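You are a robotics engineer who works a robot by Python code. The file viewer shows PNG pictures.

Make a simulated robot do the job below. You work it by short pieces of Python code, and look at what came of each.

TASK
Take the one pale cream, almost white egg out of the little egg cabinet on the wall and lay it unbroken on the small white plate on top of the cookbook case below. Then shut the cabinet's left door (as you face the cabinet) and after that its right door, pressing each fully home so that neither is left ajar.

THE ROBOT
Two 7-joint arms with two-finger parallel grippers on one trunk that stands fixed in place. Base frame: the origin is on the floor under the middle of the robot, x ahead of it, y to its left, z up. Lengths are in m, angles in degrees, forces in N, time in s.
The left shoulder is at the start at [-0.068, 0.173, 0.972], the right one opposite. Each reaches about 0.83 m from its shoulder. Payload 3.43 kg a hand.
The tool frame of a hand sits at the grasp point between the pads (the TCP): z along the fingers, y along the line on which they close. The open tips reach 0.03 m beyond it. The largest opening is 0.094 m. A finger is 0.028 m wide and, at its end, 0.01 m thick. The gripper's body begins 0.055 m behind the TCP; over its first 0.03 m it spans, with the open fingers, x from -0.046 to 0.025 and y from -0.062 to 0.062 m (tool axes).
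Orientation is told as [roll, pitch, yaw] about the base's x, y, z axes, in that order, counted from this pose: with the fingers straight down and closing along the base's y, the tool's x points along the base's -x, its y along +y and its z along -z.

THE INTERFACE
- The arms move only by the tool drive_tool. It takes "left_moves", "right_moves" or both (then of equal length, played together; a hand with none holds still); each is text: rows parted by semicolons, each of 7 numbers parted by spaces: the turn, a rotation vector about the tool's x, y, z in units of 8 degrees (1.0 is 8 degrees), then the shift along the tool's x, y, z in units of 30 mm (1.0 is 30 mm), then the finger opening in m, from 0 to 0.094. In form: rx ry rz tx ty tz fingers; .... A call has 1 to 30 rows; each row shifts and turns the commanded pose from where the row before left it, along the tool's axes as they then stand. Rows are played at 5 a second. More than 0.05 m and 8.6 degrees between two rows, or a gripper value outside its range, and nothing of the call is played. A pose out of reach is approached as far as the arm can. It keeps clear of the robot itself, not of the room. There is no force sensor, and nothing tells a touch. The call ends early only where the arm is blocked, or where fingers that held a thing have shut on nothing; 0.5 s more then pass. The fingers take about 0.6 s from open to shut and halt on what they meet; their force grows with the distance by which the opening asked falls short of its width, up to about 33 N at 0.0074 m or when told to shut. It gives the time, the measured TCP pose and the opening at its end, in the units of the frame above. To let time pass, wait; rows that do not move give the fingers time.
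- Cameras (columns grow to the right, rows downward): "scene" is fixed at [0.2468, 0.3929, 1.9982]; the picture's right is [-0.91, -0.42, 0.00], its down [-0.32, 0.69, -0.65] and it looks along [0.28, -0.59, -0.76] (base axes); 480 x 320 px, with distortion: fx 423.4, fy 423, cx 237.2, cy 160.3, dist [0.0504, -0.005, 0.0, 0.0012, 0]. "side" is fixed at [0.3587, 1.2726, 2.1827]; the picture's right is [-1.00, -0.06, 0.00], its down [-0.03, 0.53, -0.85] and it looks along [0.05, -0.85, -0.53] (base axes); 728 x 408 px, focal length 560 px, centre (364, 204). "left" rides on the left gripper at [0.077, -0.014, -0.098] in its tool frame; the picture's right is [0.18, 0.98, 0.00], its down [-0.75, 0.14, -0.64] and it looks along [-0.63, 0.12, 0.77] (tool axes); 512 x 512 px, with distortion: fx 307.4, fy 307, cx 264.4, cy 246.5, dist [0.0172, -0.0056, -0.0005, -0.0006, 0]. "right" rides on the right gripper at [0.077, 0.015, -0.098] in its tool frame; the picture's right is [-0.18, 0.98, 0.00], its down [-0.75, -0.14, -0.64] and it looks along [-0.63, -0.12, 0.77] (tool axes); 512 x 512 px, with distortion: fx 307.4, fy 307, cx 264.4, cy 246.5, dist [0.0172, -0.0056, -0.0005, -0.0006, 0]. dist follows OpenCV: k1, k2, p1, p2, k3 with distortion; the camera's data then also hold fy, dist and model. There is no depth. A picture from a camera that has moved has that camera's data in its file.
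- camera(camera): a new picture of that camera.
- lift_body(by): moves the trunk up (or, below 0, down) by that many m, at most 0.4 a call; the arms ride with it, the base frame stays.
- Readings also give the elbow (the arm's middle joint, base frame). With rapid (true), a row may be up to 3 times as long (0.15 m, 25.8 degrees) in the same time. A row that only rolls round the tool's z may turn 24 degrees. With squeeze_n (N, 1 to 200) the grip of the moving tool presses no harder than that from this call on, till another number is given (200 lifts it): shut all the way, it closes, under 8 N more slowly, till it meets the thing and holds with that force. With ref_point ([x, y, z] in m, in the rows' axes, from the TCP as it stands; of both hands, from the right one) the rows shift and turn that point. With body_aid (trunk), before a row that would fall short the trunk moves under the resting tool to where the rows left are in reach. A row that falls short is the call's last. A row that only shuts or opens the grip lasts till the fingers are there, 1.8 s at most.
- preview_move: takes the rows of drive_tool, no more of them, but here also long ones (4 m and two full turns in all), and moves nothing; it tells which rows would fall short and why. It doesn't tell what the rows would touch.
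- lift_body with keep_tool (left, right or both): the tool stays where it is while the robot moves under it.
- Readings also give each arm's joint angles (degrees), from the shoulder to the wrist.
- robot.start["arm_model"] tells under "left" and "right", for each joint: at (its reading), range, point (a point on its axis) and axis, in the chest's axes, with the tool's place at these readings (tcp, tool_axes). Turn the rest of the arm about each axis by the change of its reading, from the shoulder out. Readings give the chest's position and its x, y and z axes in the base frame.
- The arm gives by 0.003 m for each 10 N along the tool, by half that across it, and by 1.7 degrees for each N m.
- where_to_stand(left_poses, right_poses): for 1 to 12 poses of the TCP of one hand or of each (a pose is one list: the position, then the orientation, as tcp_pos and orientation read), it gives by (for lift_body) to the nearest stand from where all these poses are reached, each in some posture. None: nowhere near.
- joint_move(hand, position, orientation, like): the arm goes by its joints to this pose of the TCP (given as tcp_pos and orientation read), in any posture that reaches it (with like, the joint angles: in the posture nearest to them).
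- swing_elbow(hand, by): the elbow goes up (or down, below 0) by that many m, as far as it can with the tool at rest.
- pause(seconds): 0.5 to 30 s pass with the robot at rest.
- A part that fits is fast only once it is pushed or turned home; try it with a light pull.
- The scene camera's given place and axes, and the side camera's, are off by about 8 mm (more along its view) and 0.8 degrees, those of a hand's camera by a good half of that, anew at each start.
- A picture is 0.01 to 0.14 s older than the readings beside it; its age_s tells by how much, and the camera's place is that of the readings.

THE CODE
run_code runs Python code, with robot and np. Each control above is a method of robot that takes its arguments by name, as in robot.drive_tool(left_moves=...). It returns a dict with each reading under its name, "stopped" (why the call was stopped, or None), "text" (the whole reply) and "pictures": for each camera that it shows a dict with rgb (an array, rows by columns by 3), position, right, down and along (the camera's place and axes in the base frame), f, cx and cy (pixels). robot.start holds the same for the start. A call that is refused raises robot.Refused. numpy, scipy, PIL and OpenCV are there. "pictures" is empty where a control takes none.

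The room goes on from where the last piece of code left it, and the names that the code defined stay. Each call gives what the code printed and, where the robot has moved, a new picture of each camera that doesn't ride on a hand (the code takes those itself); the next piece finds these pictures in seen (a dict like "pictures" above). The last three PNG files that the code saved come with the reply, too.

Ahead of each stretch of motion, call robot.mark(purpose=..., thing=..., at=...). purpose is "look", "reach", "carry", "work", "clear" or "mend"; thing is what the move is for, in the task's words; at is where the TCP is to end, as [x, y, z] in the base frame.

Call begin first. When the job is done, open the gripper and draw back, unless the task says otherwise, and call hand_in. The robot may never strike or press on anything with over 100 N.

Request:
begin()

```text
The code runs in /workdir/runs/start0.
clock: 0.0
left_tcp_pos: [0.2963, 0.174, 1.201]
left_orientation: [0.0, 0.0, -0.1]
left_width: 0.0937
left_joint angles: [-25.0, 6.1, 5.9, 62.7, -24.4, 111.5, 20.3]
left_elbow: [0.0416, 0.2515, 1.2679]
right_tcp_pos: [0.2851, -0.1736, 1.2007]
right_orientation: [0.1, 0.0, 0.0]
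right_width: 0.0941
right_joint angles: [15.0, 5.8, 52.4, 65.9, -28.5, 112.6, 25.2]
right_elbow: [0.0405, -0.273, 1.2614]
trunk travel left (down, up): [-0.251, 0.085]
chest position: [-0.0968, 0.0004, 0.9776]
chest axes: [[0.9866, 0.0, -0.1629], [0.0, 1.0, 0.0], [0.1629, 0.0, 0.9866]]
at 0 s; pictures: scene, side
```

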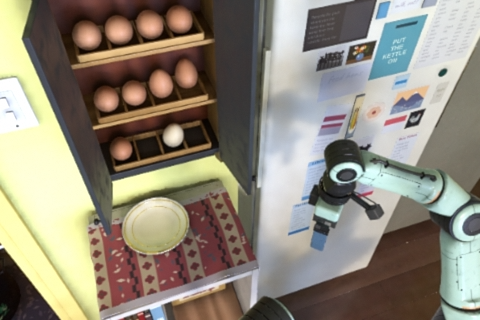

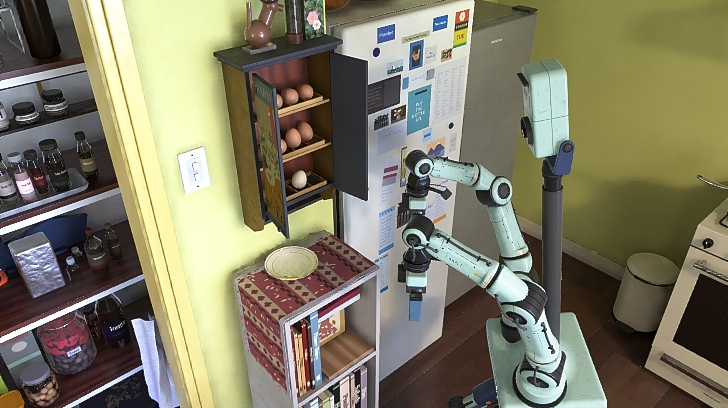

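```python
from PIL import Image
import cv2
print(robot.start.keys())
for k,v in robot.start.items():
    if k not in('pictures',): print(k, v)
P=robot.start['pictures']
for k in P:
    print(k,{a:b for a,b in P[k].items() if a!='rgb'})
Image.fromarray(P['scene']['rgb']).resize((1440,960),Image.LANCZOS).save('scene.png')
Image.fromarray(P['side']['rgb'][0:408,180:480]).resize((900,1224),Image.LANCZOS).save('side.png')
```

```text
dict_keys(['stopped', 'text', 'clock', 'left_tcp_pos', 'left_orientation', 'left_width', 'left_joint angles', 'left_elbow', 'right_tcp_pos', 'right_orientation', 'right_width', 'right_joint angles', 'right_elbow', 'trunk travel left (down, up)', 'chest position', 'chest axes', 'pictures', 'arm_model'])
stopped None
text clock: 0.0
left_tcp_pos: [0.2963, 0.174, 1.201]
left_orientation: [0.0, 0.0, -0.1]
left_width: 0.0937
left_joint angles: [-25.0, 6.1, 5.9, 62.7, -24.4, 111.5, 20.3]
left_elbow: [0.0416, 0.2515, 1.2679]
right_tcp_pos: [0.2851, -0.1736, 1.2007]
right_orientation: [0.1, 0.0, 0.0]
right_width: 0.0941
right_joint angles: [15.0, 5.8, 52.4, 65.9, -28.5, 112.6, 25.2]
right_elbow: [0.0405, -0.273, 1.2614]
trunk travel left (down, up): [-0.251, 0.085]
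chest position: [-0.0968, 0.0004, 0.9776]
chest axes: [[0.9866, 0.0, -0.1629], [0.0, 1.0, 0.0], [0.1629, 0.0, 0.9866]]
clock 0.0
left_tcp_pos [0.2963, 0.174, 1.201]
left_orientation [0.0, 0.0, -0.1]
left_width 0.0937
left_joint angles [-25.0, 6.1, 5.9, 62.7, -24.4, 111.5, 20.3]
left_elbow [0.0416, 0.2515, 1.2679]
right_tcp_pos [0.2851, -0.1736, 1.2007]
right_orientation [0.1, 0.0, 0.0]
right_width 0.0941
right_joint angles [15.0, 5.8, 52.4, 65.9, -28.5, 112.6, 25.2]
right_elbow [0.0405, -0.273, 1.2614]
trunk travel left (down, up) [-0.251, 0.085]
chest position [-0.0968, 0.0004, 0.9776]
chest axes [[0.9866, 0.0, -0.1629], [0.0, 1.0, 0.0], [0.1629, 0.0, 0.9866]]
arm_model {'left': {'at': [-25.03, 6.06, 5.92, 62.71, -24.37, 111.48, 20.27], 'range': [[-129.0, 129.0], [-84.0, 118.0], [-147.0, 147.0], [2.0, 147.0], [-164.0, 164.0], [-115.0, 115.0], [-172.0, 172.0]], 'point': [[0.03, 0.1192, -0.1485], [0.03, 0.1734, 0.0], [0.0393, 0.2024, 0.0918], [0.0911, 0.2515, 0.3088], [0.1566, 0.2387, 0.3855], [0.3188, 0.1735, 0.4874], [0.3302, 0.1735, 0.4183]], 'axis': [[0.0, 0.3429, 0.9394], [0.423, 0.8512, -0.3107], [-0.0957, -0.299, -0.9495], [0.5137, 0.8022, -0.3044], [-0.8016, 0.3222, -0.5036], [0.3417, 0.9381, 0.0564], [-0.163, 0.0001, 0.9866]], 'slides': [False, False, False, False, False, False, False], 'tcp': [0.3522, 0.1734, 0.2851], 'tool_axes': [[-0.9866, -0.0001, -0.163], [-0.0001, 1.0, -0.0001], [0.163, -0.0001, -0.9866]]}, 'right': {'at': [14.95, 5.8, 52.41, 65.9, -28.48, 112.57, 25.2], 'range': [[-129.0, 129.0], [-84.0, 118.0], [-147.0, 147.0], [2.0, 147.0], [-164.0, 164.0], [-115.0, 115.0], [-172.0, 172.0]], 'point': [[0.03, -0.1192, -0.1485], [0.03, -0.1734, 0.0], [0.0394, -0.2088, 0.0895], [0.0895, -0.2703, 0.3038], [0.1538, -0.2534, 0.3807], [0.308, -0.174, 0.485], [0.3194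, -0.1739, 0.416]], 'axis': [[0.0, 0.3429, -0.9394], [0.2581, 0.9076, 0.3313], [0.0977, -0.3656, 0.9256], [-0.6042, 0.7173, 0.3471], [0.7618, 0.3921, 0.5157], [-0.4196, 0.9051, -0.0684], [0.1634, 0.0012, -0.9866]], 'slides': [False, False, False, False, False, False, False], 'tcp': [0.3415, -0.1738, 0.2828], 'tool_axes': [[-0.9866, 0.0008, -0.1634], [0.0006, 1.0, 0.0013], [0.1634, 0.0012, -0.9866]]}}
scene {'position': array([0.2468, 0.3929, 1.9982]), 'right': array([-0.907 , -0.4212,  0.    ]), 'down': array([-0.3188,  0.6865, -0.6535]), 'along': array([ 0.2752, -0.5928, -0.7569]), 'f': 423.4, 'cx': 237.2, 'cy': 160.3, 'fy': 423.0, 'dist': array([ 0.0504, -0.005 ,  0.    ,  0.0012,  0.    ]), 'model': 'radial', 'age_s': 0.031}
right {'position': array([ 0.2092, -0.16  ,  1.2972]), 'right': array([0.1852, 0.9827, 0.0012]), 'down': array([ 0.7537, -0.1429,  0.6416]), 'along': array([ 0.6307, -0.1179, -0.767 ]), 'f': 307.4, 'cx': 264.4, 'cy': 246.5, 'fy': 307.0, 'dist': array([ 0.0172, -0.0056, -0.0005, -0.0006,  0.    ]), 'model': 'radial', 'age_s': 0.028}
left {'position': array([0.2197, 0.1593, 1.2983]), 'right': array([-1.831e-01,  9.831e-01, -9.000e-04]), 'down': array([0.7538, 0.141 , 0.6418]), 'along': array([ 0.631 ,  0.1169, -0.7669]), 'f': 307.4, 'cx': 264.4, 'cy': 246.5, 'fy': 307.0, 'dist': array([ 0.0172, -0.0056, -0.0005, -0.0006,  0.    ]), 'model': 'radial', 'age_s': 0.043}
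side {'position': array([0.3587, 1.2726, 2.1827]), 'right': array([-0.9984, -0.0571,  0.    ]), 'down': array([-0.0304,  0.5316, -0.8464]), 'along': array([ 0.0483, -0.8451, -0.5325]), 'f': 560.5, 'cx': 364.0, 'cy': 204.0, 'age_s': 0.028}
at 0 s; pictures: scene.png, side.png
```

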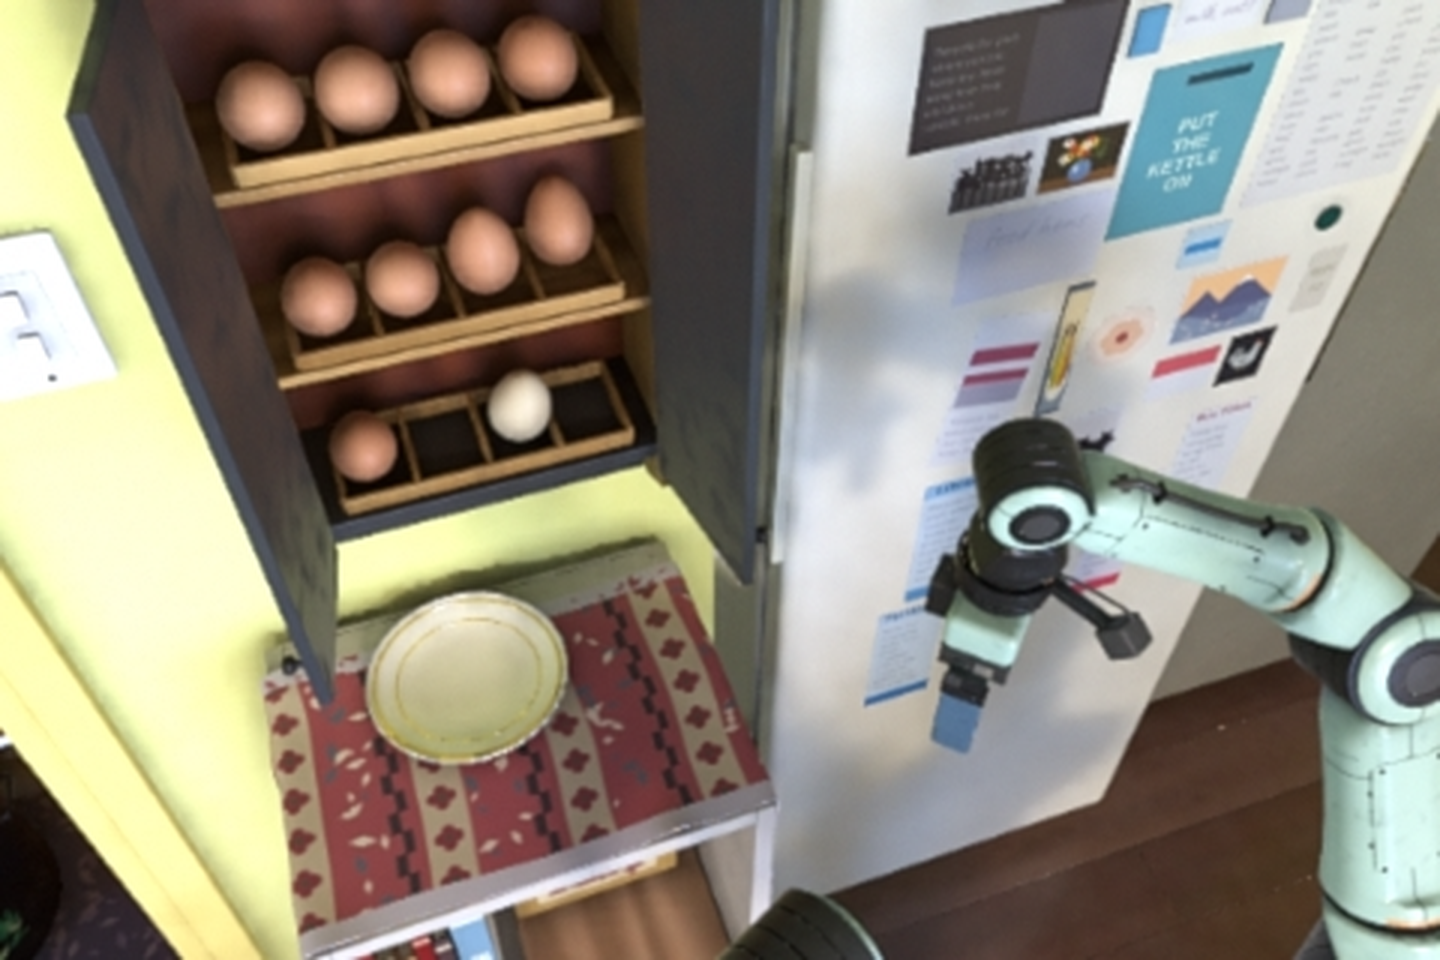

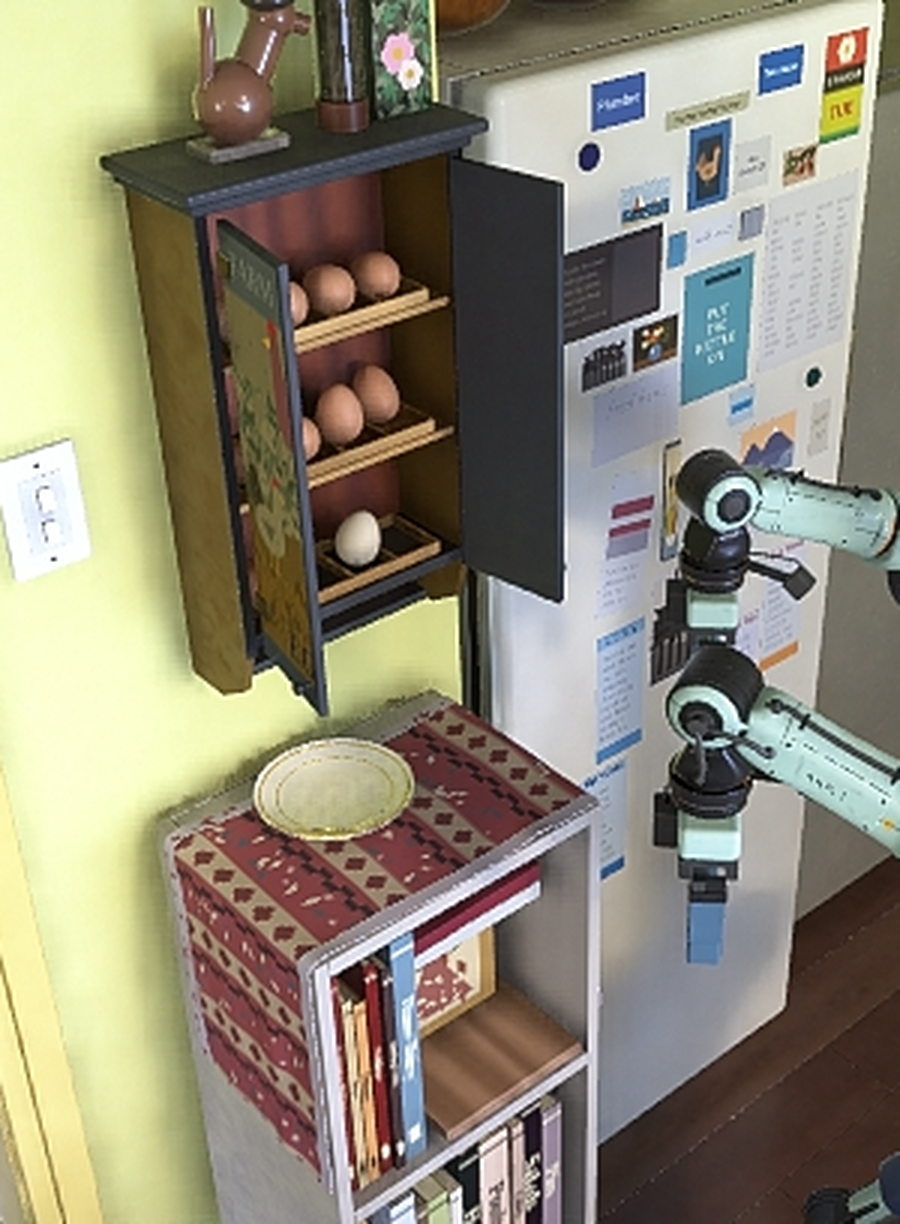

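```python
def K(c): return np.array([[c['f'],0,c['cx']],[0,c.get('fy',c['f']),c['cy']],[0,0,1.]])
def D(c): return np.array(c.get('dist',np.zeros(5)),float)
def Rc(c):
    M=np.array([c['right'],c['down'],c['along']],float); u,s,vt=np.linalg.svd(M); return u@vt
def ray(c,uv):
    p=cv2.undistortPoints(np.array([[uv]],float),K(c),D(c))[0,0]
    d=Rc(c).T@np.array([p[0],p[1],1]); return np.array(c['position'],float),d/np.linalg.norm(d)
def proj(c,X):
    X=np.atleast_2d(X).astype(float); Xc=(X-c['position'])@Rc(c).T
    return cv2.projectPoints(Xc,np.zeros(3),np.zeros(3),K(c),D(c))[0][:,0]
def tri(*obs):
    A=np.zeros((3,3));b=np.zeros(3);rs=[ray(c,uv) for c,uv in obs]
    for o,d in rs:
        M=np.eye(3)-np.outer(d,d);A+=M;b+=M@o
    X=np.linalg.solve(A,b)
    return X,[round(float(np.linalg.norm(np.cross(X-o,d))),4) for o,d in rs]
def onz(c,uv,z):
    o,d=ray(c,uv); return o+d*(z-o[2])/d[2]
def crop(c,x0,y0,x1,y1,s,name,grid=10):
    im=Image.fromarray(c['rgb'][y0:y1,x0:x1]).resize(((x1-x0)*s,(y1-y0)*s),Image.BICUBIC)
    im.save(name)
S=P['scene'];Sd=P['side']
sc=lambda x,y:((x+.5)/3-.5,(y+.5)/3-.5)
sd=lambda x,y:((x+.5)/3-.5+180,(y+.5)/3-.5)
np.set_printoptions(precision=4,suppress=True)
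pts={'egg':((520,406),(358,538)),'plate':((467,677),(334,788)),'Ldoor bot tip':((329,703),(324,714)),'Ldoor top tip':((78,117),(283,266)),'Rdoor bot tip':((750,585),(561,601)),
'case FR':((775,800),(598,802)),'case FL':((303,957),(312,968)),'case BR':((660,541),(436,692)),'tray FR':((633,430),(440,543)),'tray BR':((603,366),(398,516)),
'egg top 4':((538,58),(375,274)),'egg mid 4':((558,220),(374,394)),'shelf2 R':((648,300),(452,430)),'shelf1 R':((641,121),(447,301)),'floor R':((657,447),(462,552)),'RTCP':((957,722),(None,None))}
for k,(a,b) in pts.items():
    if b[0] is None: continue
    print(k,*tri((S,sc(*a)),(Sd,sd(*b))))
print((proj(S,[0.2851,-0.1736+0.05,1.2007-.03])+.5)*3, (proj(Sd,[0.2963,0.174+0.05,1.171])+.5-[180,0])*3)
Image.fromarray(np.hstack([P['left']['rgb'],P['right']['rgb']])).resize((2048,1024),Image.LANCZOS).save('hands.png')
```

```text
egg [ 0.6156 -0.0891  1.3967] [0.0062, 0.0062]
plate [ 0.6405 -0.0025  1.1681] [0.0047, 0.0047]
Ldoor bot tip [0.6137 0.1355 1.3567] [0.0034, 0.0034]
Ldoor top tip [0.6162 0.1299 1.745 ] [0.0056, 0.0056]
Rdoor bot tip [ 0.4229 -0.0343  1.3707] [0.0036, 0.0036]
case FR [ 0.3866 -0.0109  1.1582] [0.0018, 0.0018]
case FL [0.6272 0.2192 1.1486] [0.0005, 0.0005]
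case BR [ 0.5659 -0.1874  1.1583] [0.0012, 0.0012]
tray FR [ 0.5422 -0.1108  1.383 ] [0.0044, 0.0044]
tray BR [ 0.588  -0.1541  1.3863] [0.005, 0.005]
egg top 4 [ 0.5905 -0.1215  1.6422] [0.0082, 0.0082]
egg mid 4 [ 0.6005 -0.1371  1.5216] [0.007, 0.007]
shelf2 R [ 0.5272 -0.1134  1.5006] [0.0047, 0.0047]
shelf1 R [ 0.5276 -0.116   1.6229] [0.0063, 0.0063]
floor R [ 0.5222 -0.1081  1.3764] [0.0029, 0.0029]
[[960.3823 717.51  ]] [[697.9569 969.2212]]
at 0 s; pictures: none, as the robot has not moved
```

View /workdir/runs/start0/hands.png

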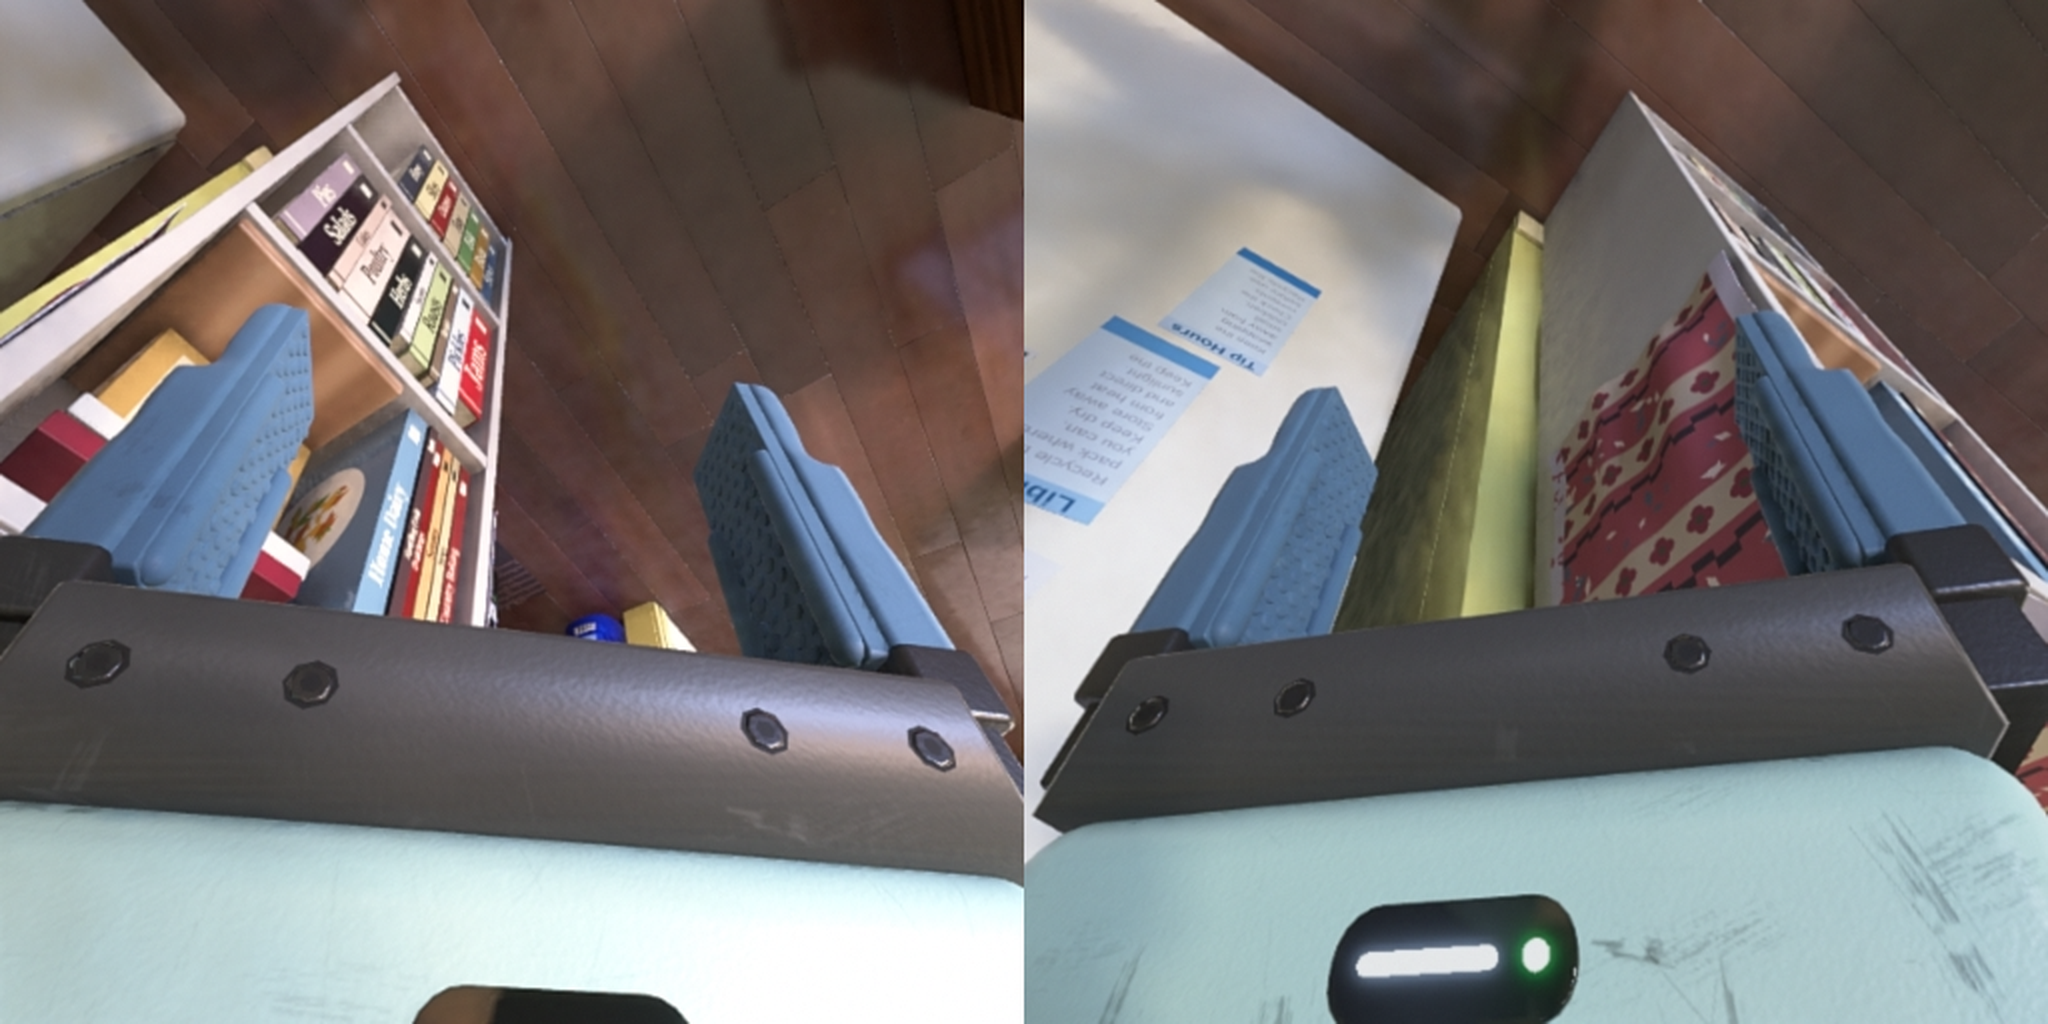

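```python
crop(S,70,90,280,270,7,'a.png')
crop(Sd,225,130,385,300,8,'b.png')
crop(Sd,385,135,475,335,7,'c.png')
from scipy.spatial.transform import Rotation as Rot
R0=np.diag([-1.,1,-1])
def Rrpy(o): return Rot.from_euler('xyz',o,degrees=True).as_matrix()@R0
def rpy(R): return Rot.from_matrix(R@R0.T).as_euler('xyz',degrees=True)
for yaw in(-45,-35,-25,-15):
  for dn in (0,10,20):
    r=robot.where_to_stand(left_poses=[[0.6156,-0.0891,1.405,0,-(90-dn),yaw]])
    print(yaw,dn,r['text'].replace('\n',' | '))
```

```text
-45 0 by: None
-45 10 by: None
-45 20 by: None
-35 0 by: None
-35 10 by: None
-35 20 by: None
-25 0 by: None
-25 10 by: None
-25 20 by: None
-15 0 by: None
-15 10 by: None
-15 20 by: None
at 0 s; pictures: scene, side, a.png, b.png, c.png
```

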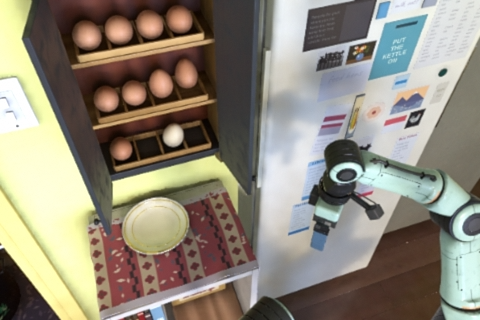

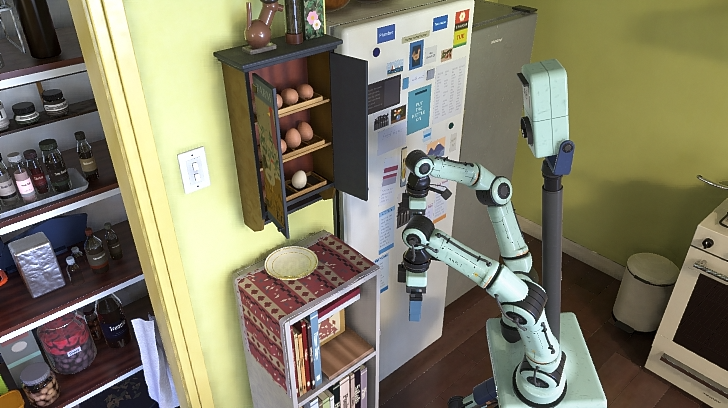

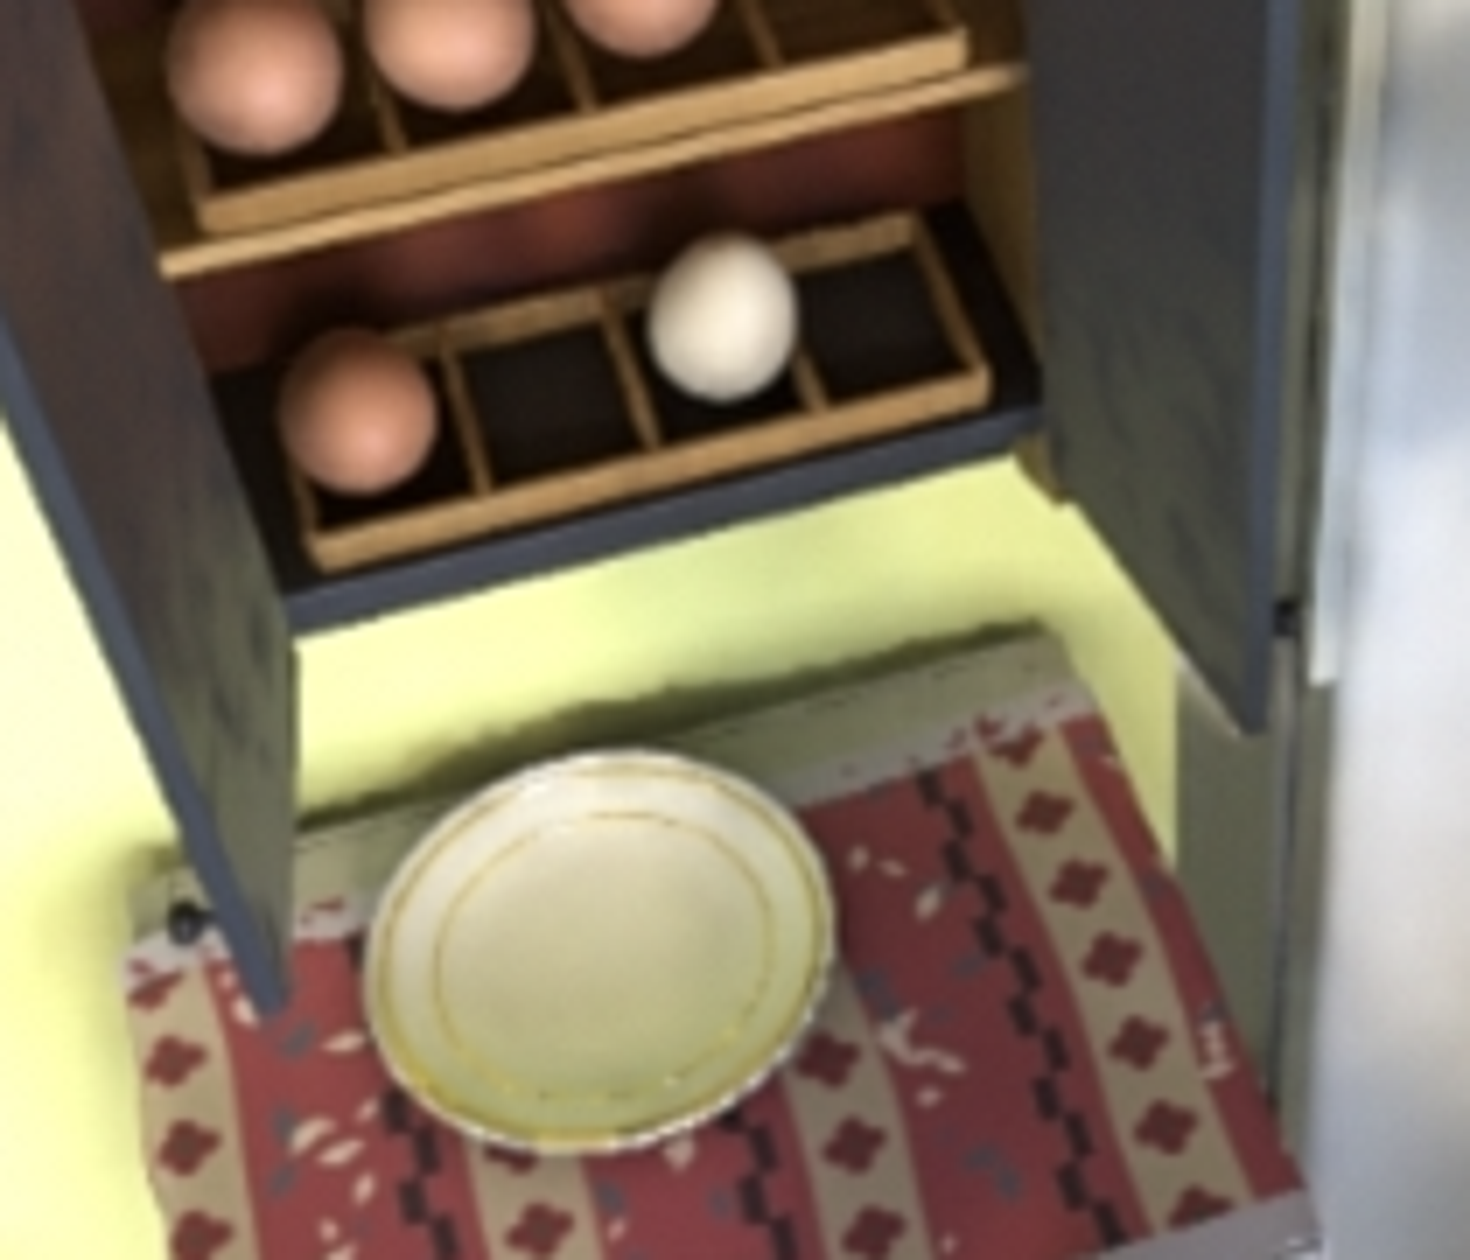

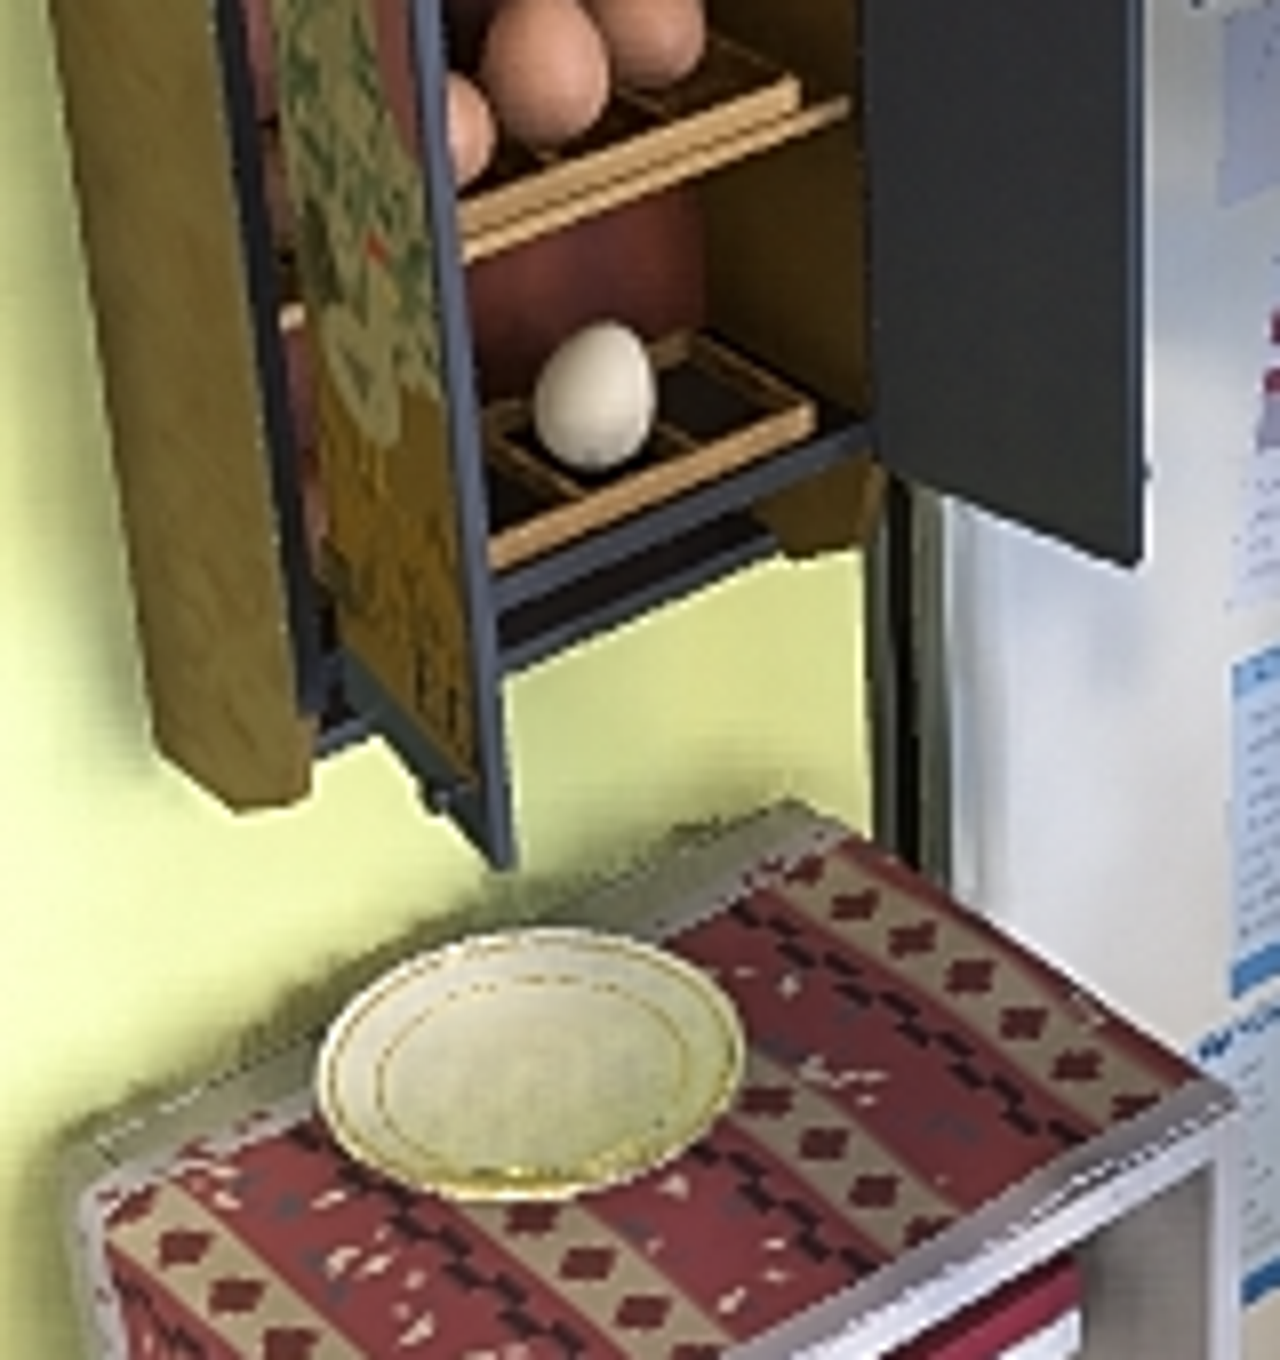

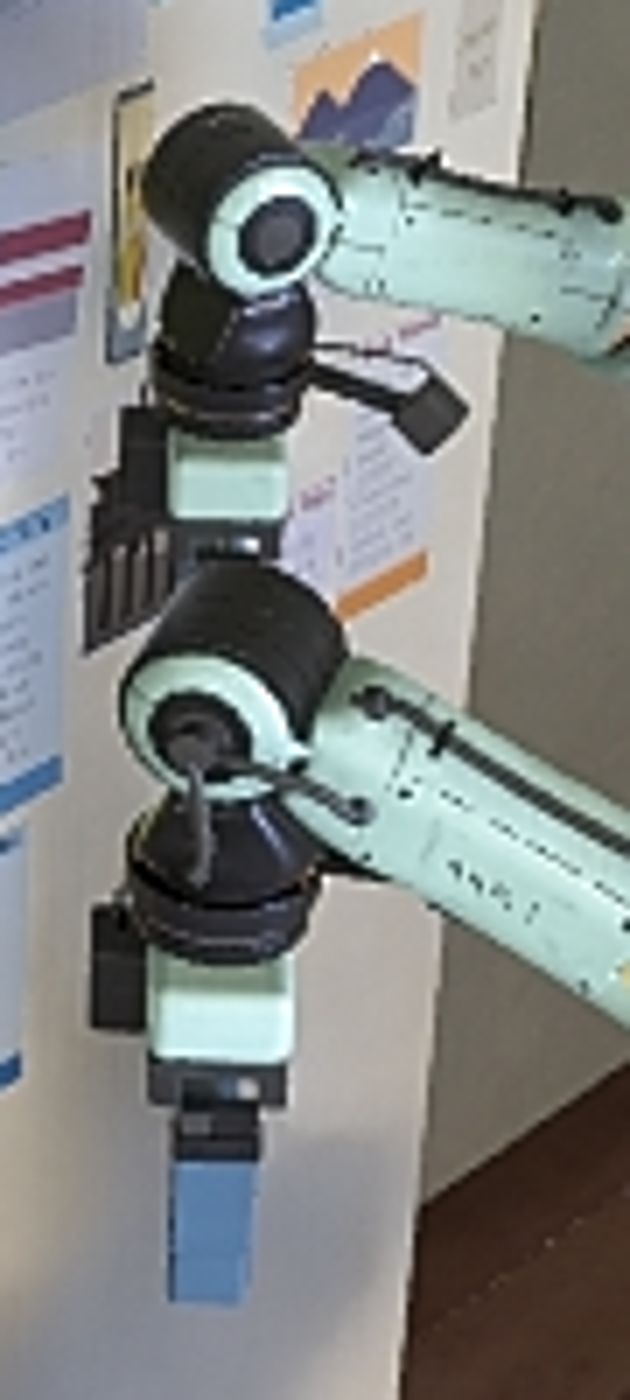

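```python
def wts(side,p,o):
    r=robot.where_to_stand(**{side+'_poses':[list(map(float,p))+list(map(float,o))]}); return r['text'].replace('\n',' | ')
E=np.array([0.6156,-0.0891,1.405])
for yaw,dn in[(-21,-25),(-21,-15),(-30,-15),(-21,-8)]:
    print('L',yaw,dn,wts('left',E,rpy(Rrpy([0,-(90-dn),yaw]))))
for yaw,dn in[(7,-25),(0,0),(-15,0),(-25,0),(-35,0),(-20,-15)]:
    print('R',yaw,dn,wts('right',E,rpy(Rrpy([0,-(90-dn),yaw]))))
for back in(0.01,0.02,0.03,0.04,0.06,0.08):
    R=Rrpy([0,-89,-30]);print(back,wts('left',E-back*R[:,2],rpy(R)))
```

```text
L -21 -25 by: None
L -21 -15 by: None
L -30 -15 by: None
L -21 -8 by: None
R 7 -25 by: None
solution.py:74: UserWarning: Gimbal lock detected. Setting third angle to zero since it is not possible to uniquely determine all angles.
R 0 0 by: None
R -15 0 by: None
R -25 0 by: None
R -35 0 by: None
R -20 -15 by: None
0.01 by: None
0.02 by: None
0.03 by: None
0.04 by: None
0.06 by: None
0.08 by: None
at 0 s; pictures: scene, side
```

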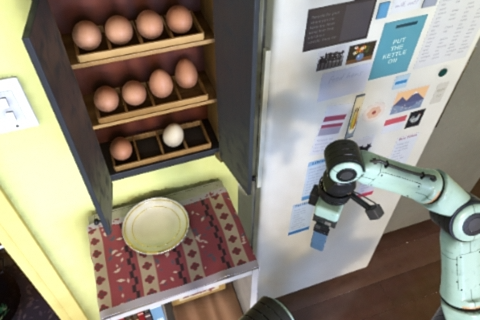

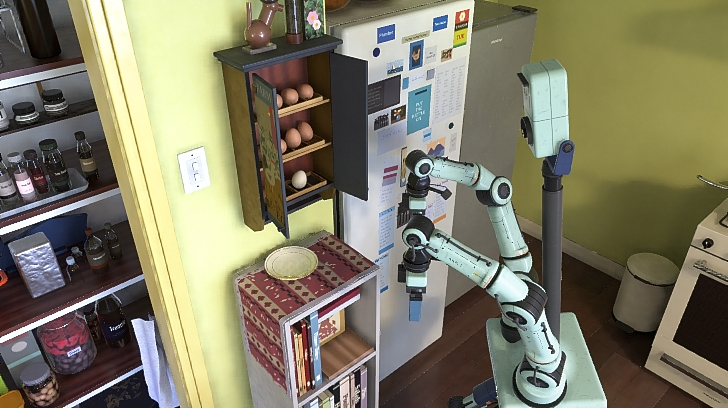

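```python
import warnings; warnings.filterwarnings('ignore')
print(wts('left',[0.2963,0.174,1.201],[0,0,0]))
print(wts('left',[0.45,0.1,1.35],[0,-80,-30]))
for back in(0.1,0.12,0.15,0.2):
    R=Rrpy([0,-89,-30]);print(back,wts('left',E-back*R[:,2],rpy(R)))
def rowto(p0,Ra,p1,Rb,w):
    rv=Rot.from_matrix(Ra.T@Rb).as_rotvec(degrees=True)/8
    t=Ra.T@(np.array(p1)-p0)/0.03
    return ' '.join('%.5f'%x for x in [*rv,*t,w])
p0=np.array(robot.start['left_tcp_pos']);Ra=Rrpy(robot.start['left_orientation'])
r=robot.preview_move(left_moves=rowto(p0,Ra,E,Rrpy([0,-90,-30]),0.07));print(r['text'])
p0r=np.array(robot.start['right_tcp_pos']);Rar=Rrpy(robot.start['right_orientation'])
r=robot.preview_move(right_moves=rowto(p0r,Rar,E,Rrpy([0,-90,-20]),0.07));print(r['text'])
```

```text
by: 0.0
by: 0.0
0.1 by: None
0.12 by: None
0.15 by: 0.0
0.2 by: 0.0
left hand would fall short: row 1 (row 1: the arm is stretched; short by 0.191 m and 38.0 degrees; no clear posture reaches the last pose from here; with body_aid the robot looks for a place from which the rows are in reach)
right hand would fall short: row 1 (row 1: the arm is stretched; short by 0.131 m and 30.0 degrees; the last pose is in reach with the trunk moved by 0.05 m; with body_aid the robot looks for a place from which the rows are in reach)
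at 0 s; pictures: scene, side
```

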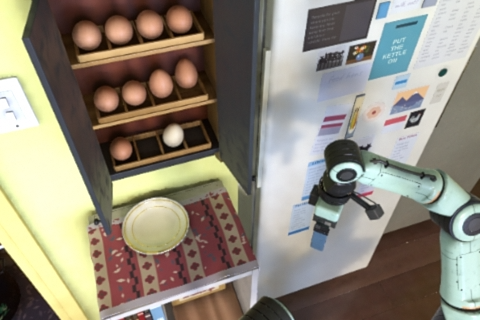

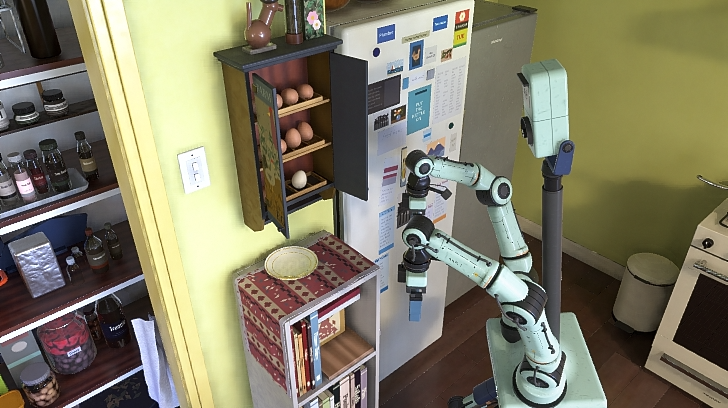

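```python
from PIL import ImageDraw
def crop(c,x0,y0,x1,y1,s,name,pts=None,gamma=1.0,tick=10):
    a=c['rgb'][y0:y1,x0:x1]
    if gamma!=1: a=(255*(a/255.)**gamma).astype(np.uint8)
    im=Image.fromarray(a).resize((a.shape[1]*s,a.shape[0]*s),Image.BICUBIC)
    d=ImageDraw.Draw(im)
    for x in range((x0//tick+1)*tick,x1,tick):
        X=(x-x0+.5)*s; d.line([X,0,X,8],fill=(255,0,255)); d.text((X-8,9),str(x),fill=(255,0,255))
    for y in range((y0//tick+1)*tick,y1,tick):
        Y=(y-y0+.5)*s; d.line([0,Y,8,Y],fill=(255,0,255)); d.text((10,Y-5),str(y),fill=(255,0,255))
    if pts is not None:
        for u,v in proj(c,pts):
            X=(u-x0+.5)*s;Y=(v-y0+.5)*s
            if abs(X)<1e4 and abs(Y)<1e4: d.ellipse([X-2,Y-2,X+2,Y+2],fill=(255,0,0))
    im.save(name)
pr=p0r; 
tipsR=[pr+[sx*0.014,sy*y,-0.03] for sx in(-1,1) for sy in(-1,1) for y in(0.047,0.057)]+[P['right']['position'],pr+[0,0,0.205]]
tipsL=[p0+[sx*0.014,sy*y,-0.03] for sx in(-1,1) for sy in(-1,1) for y in(0.047,0.057)]+[P['left']['position'],p0+[0,0,0.205]]
ex=[robot.start['left_elbow'],robot.start['right_elbow']]
crop(S,230,120,480,320,6,'a.png',np.array(tipsR+tipsL+ex))
crop(Sd,340,130,560,408,5,'b.png',np.array(tipsR+tipsL+ex))
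crop(P['right'],0,0,512,340,3,'c.png',np.array(tipsR[:8]),tick=20)
```

```text
at 0 s; pictures: a.png, b.png, c.png
```

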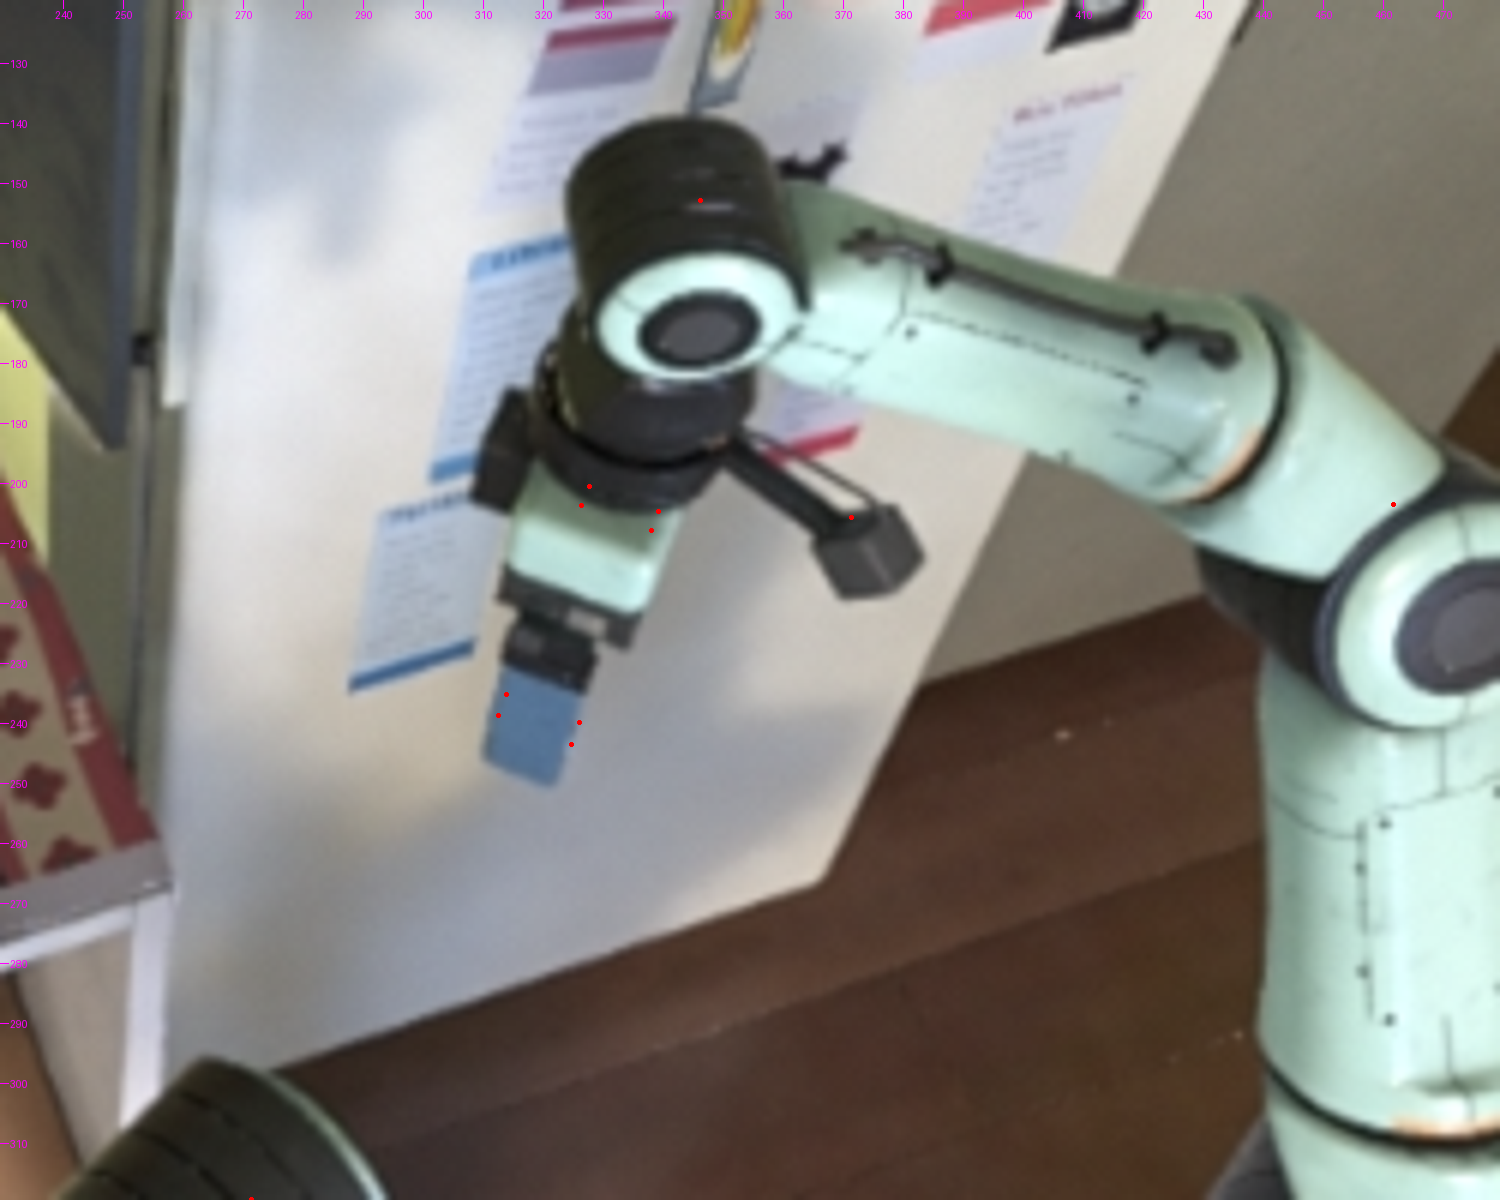

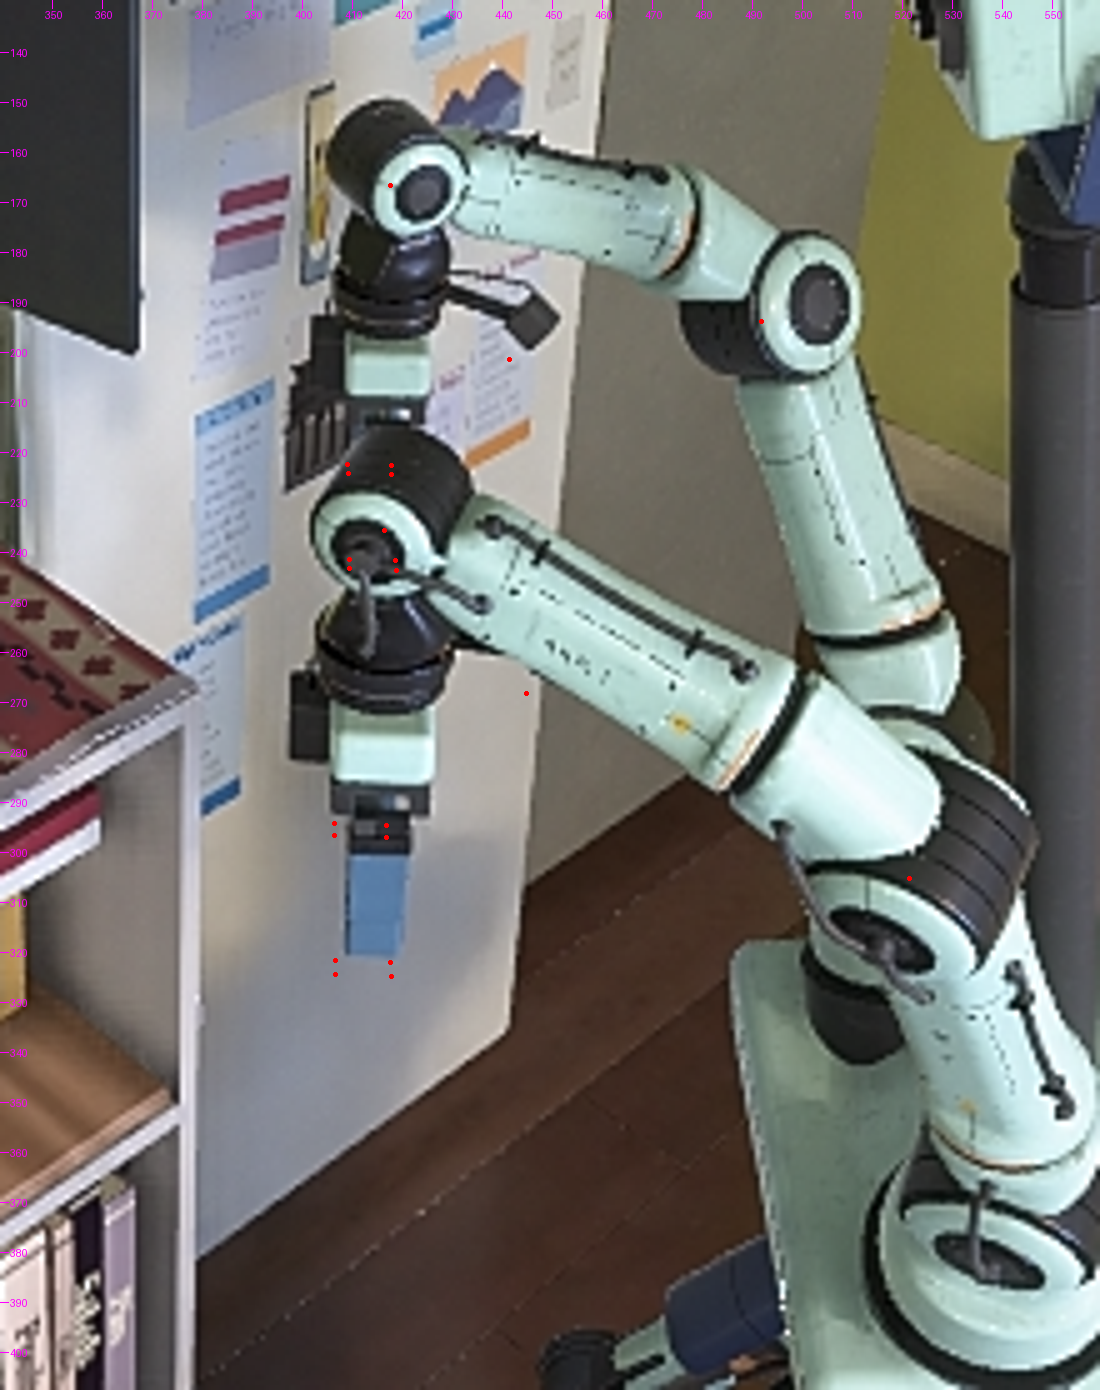

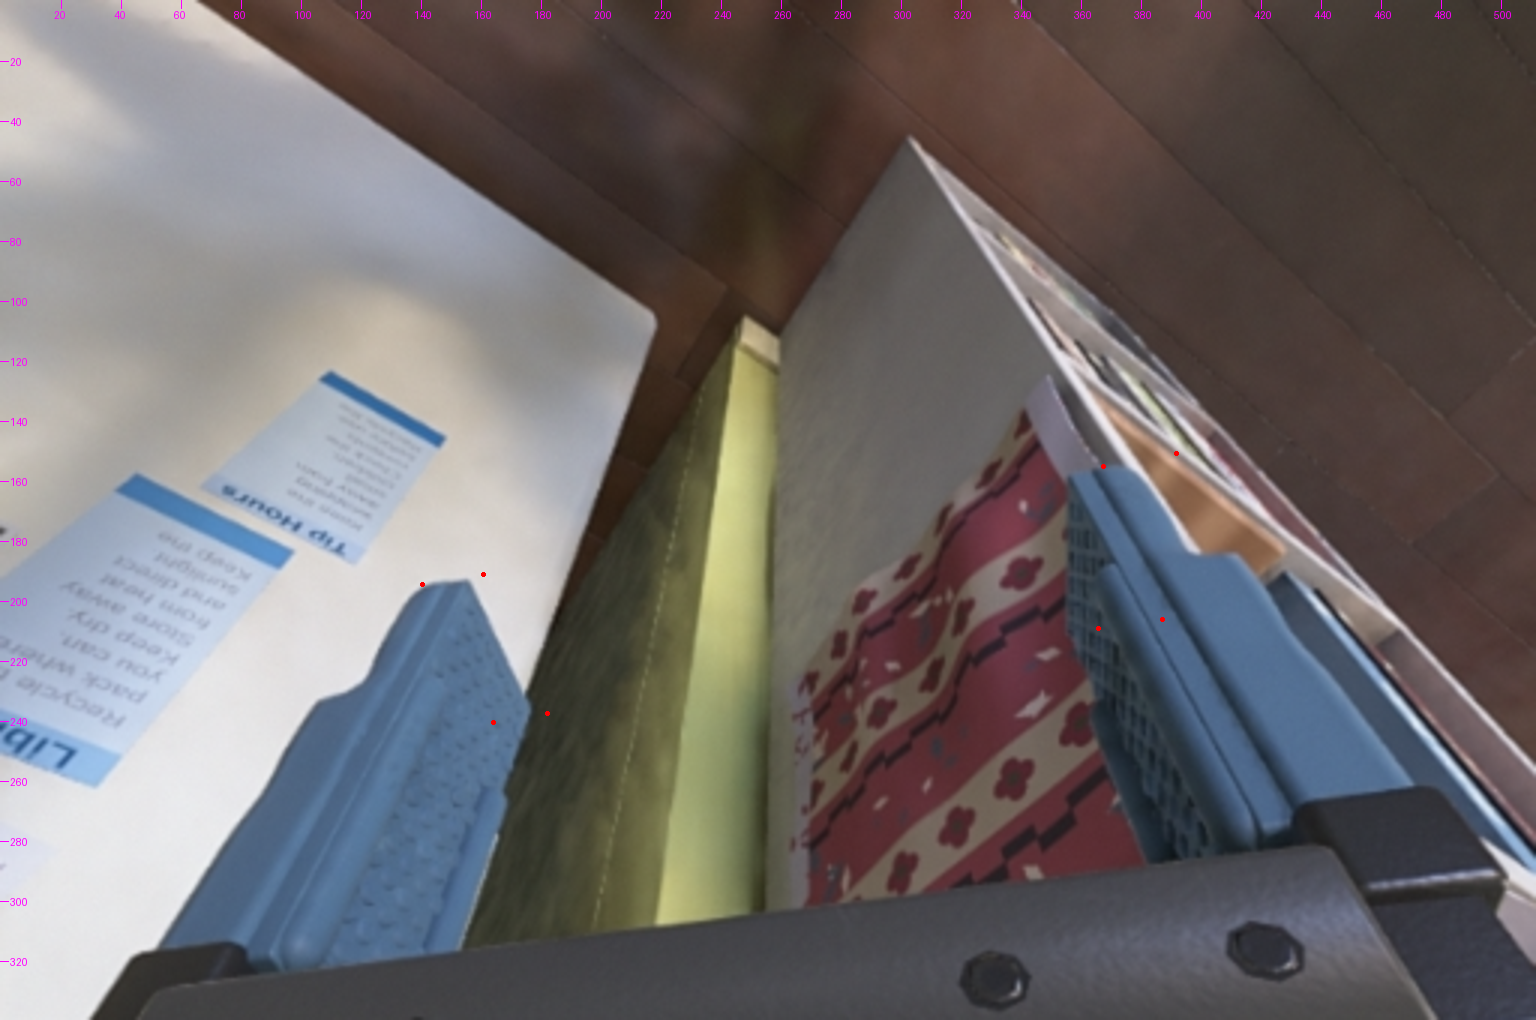

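```python
crop(S,260,0,480,160,7,'a.png')
crop(Sd,340,0,480,160,9,'b.png')
crop(P['left'],0,0,512,340,3,'c.png',np.array(tipsL[:8]),tick=20)
```

```text
at 0 s; pictures: a.png, b.png, c.png
```

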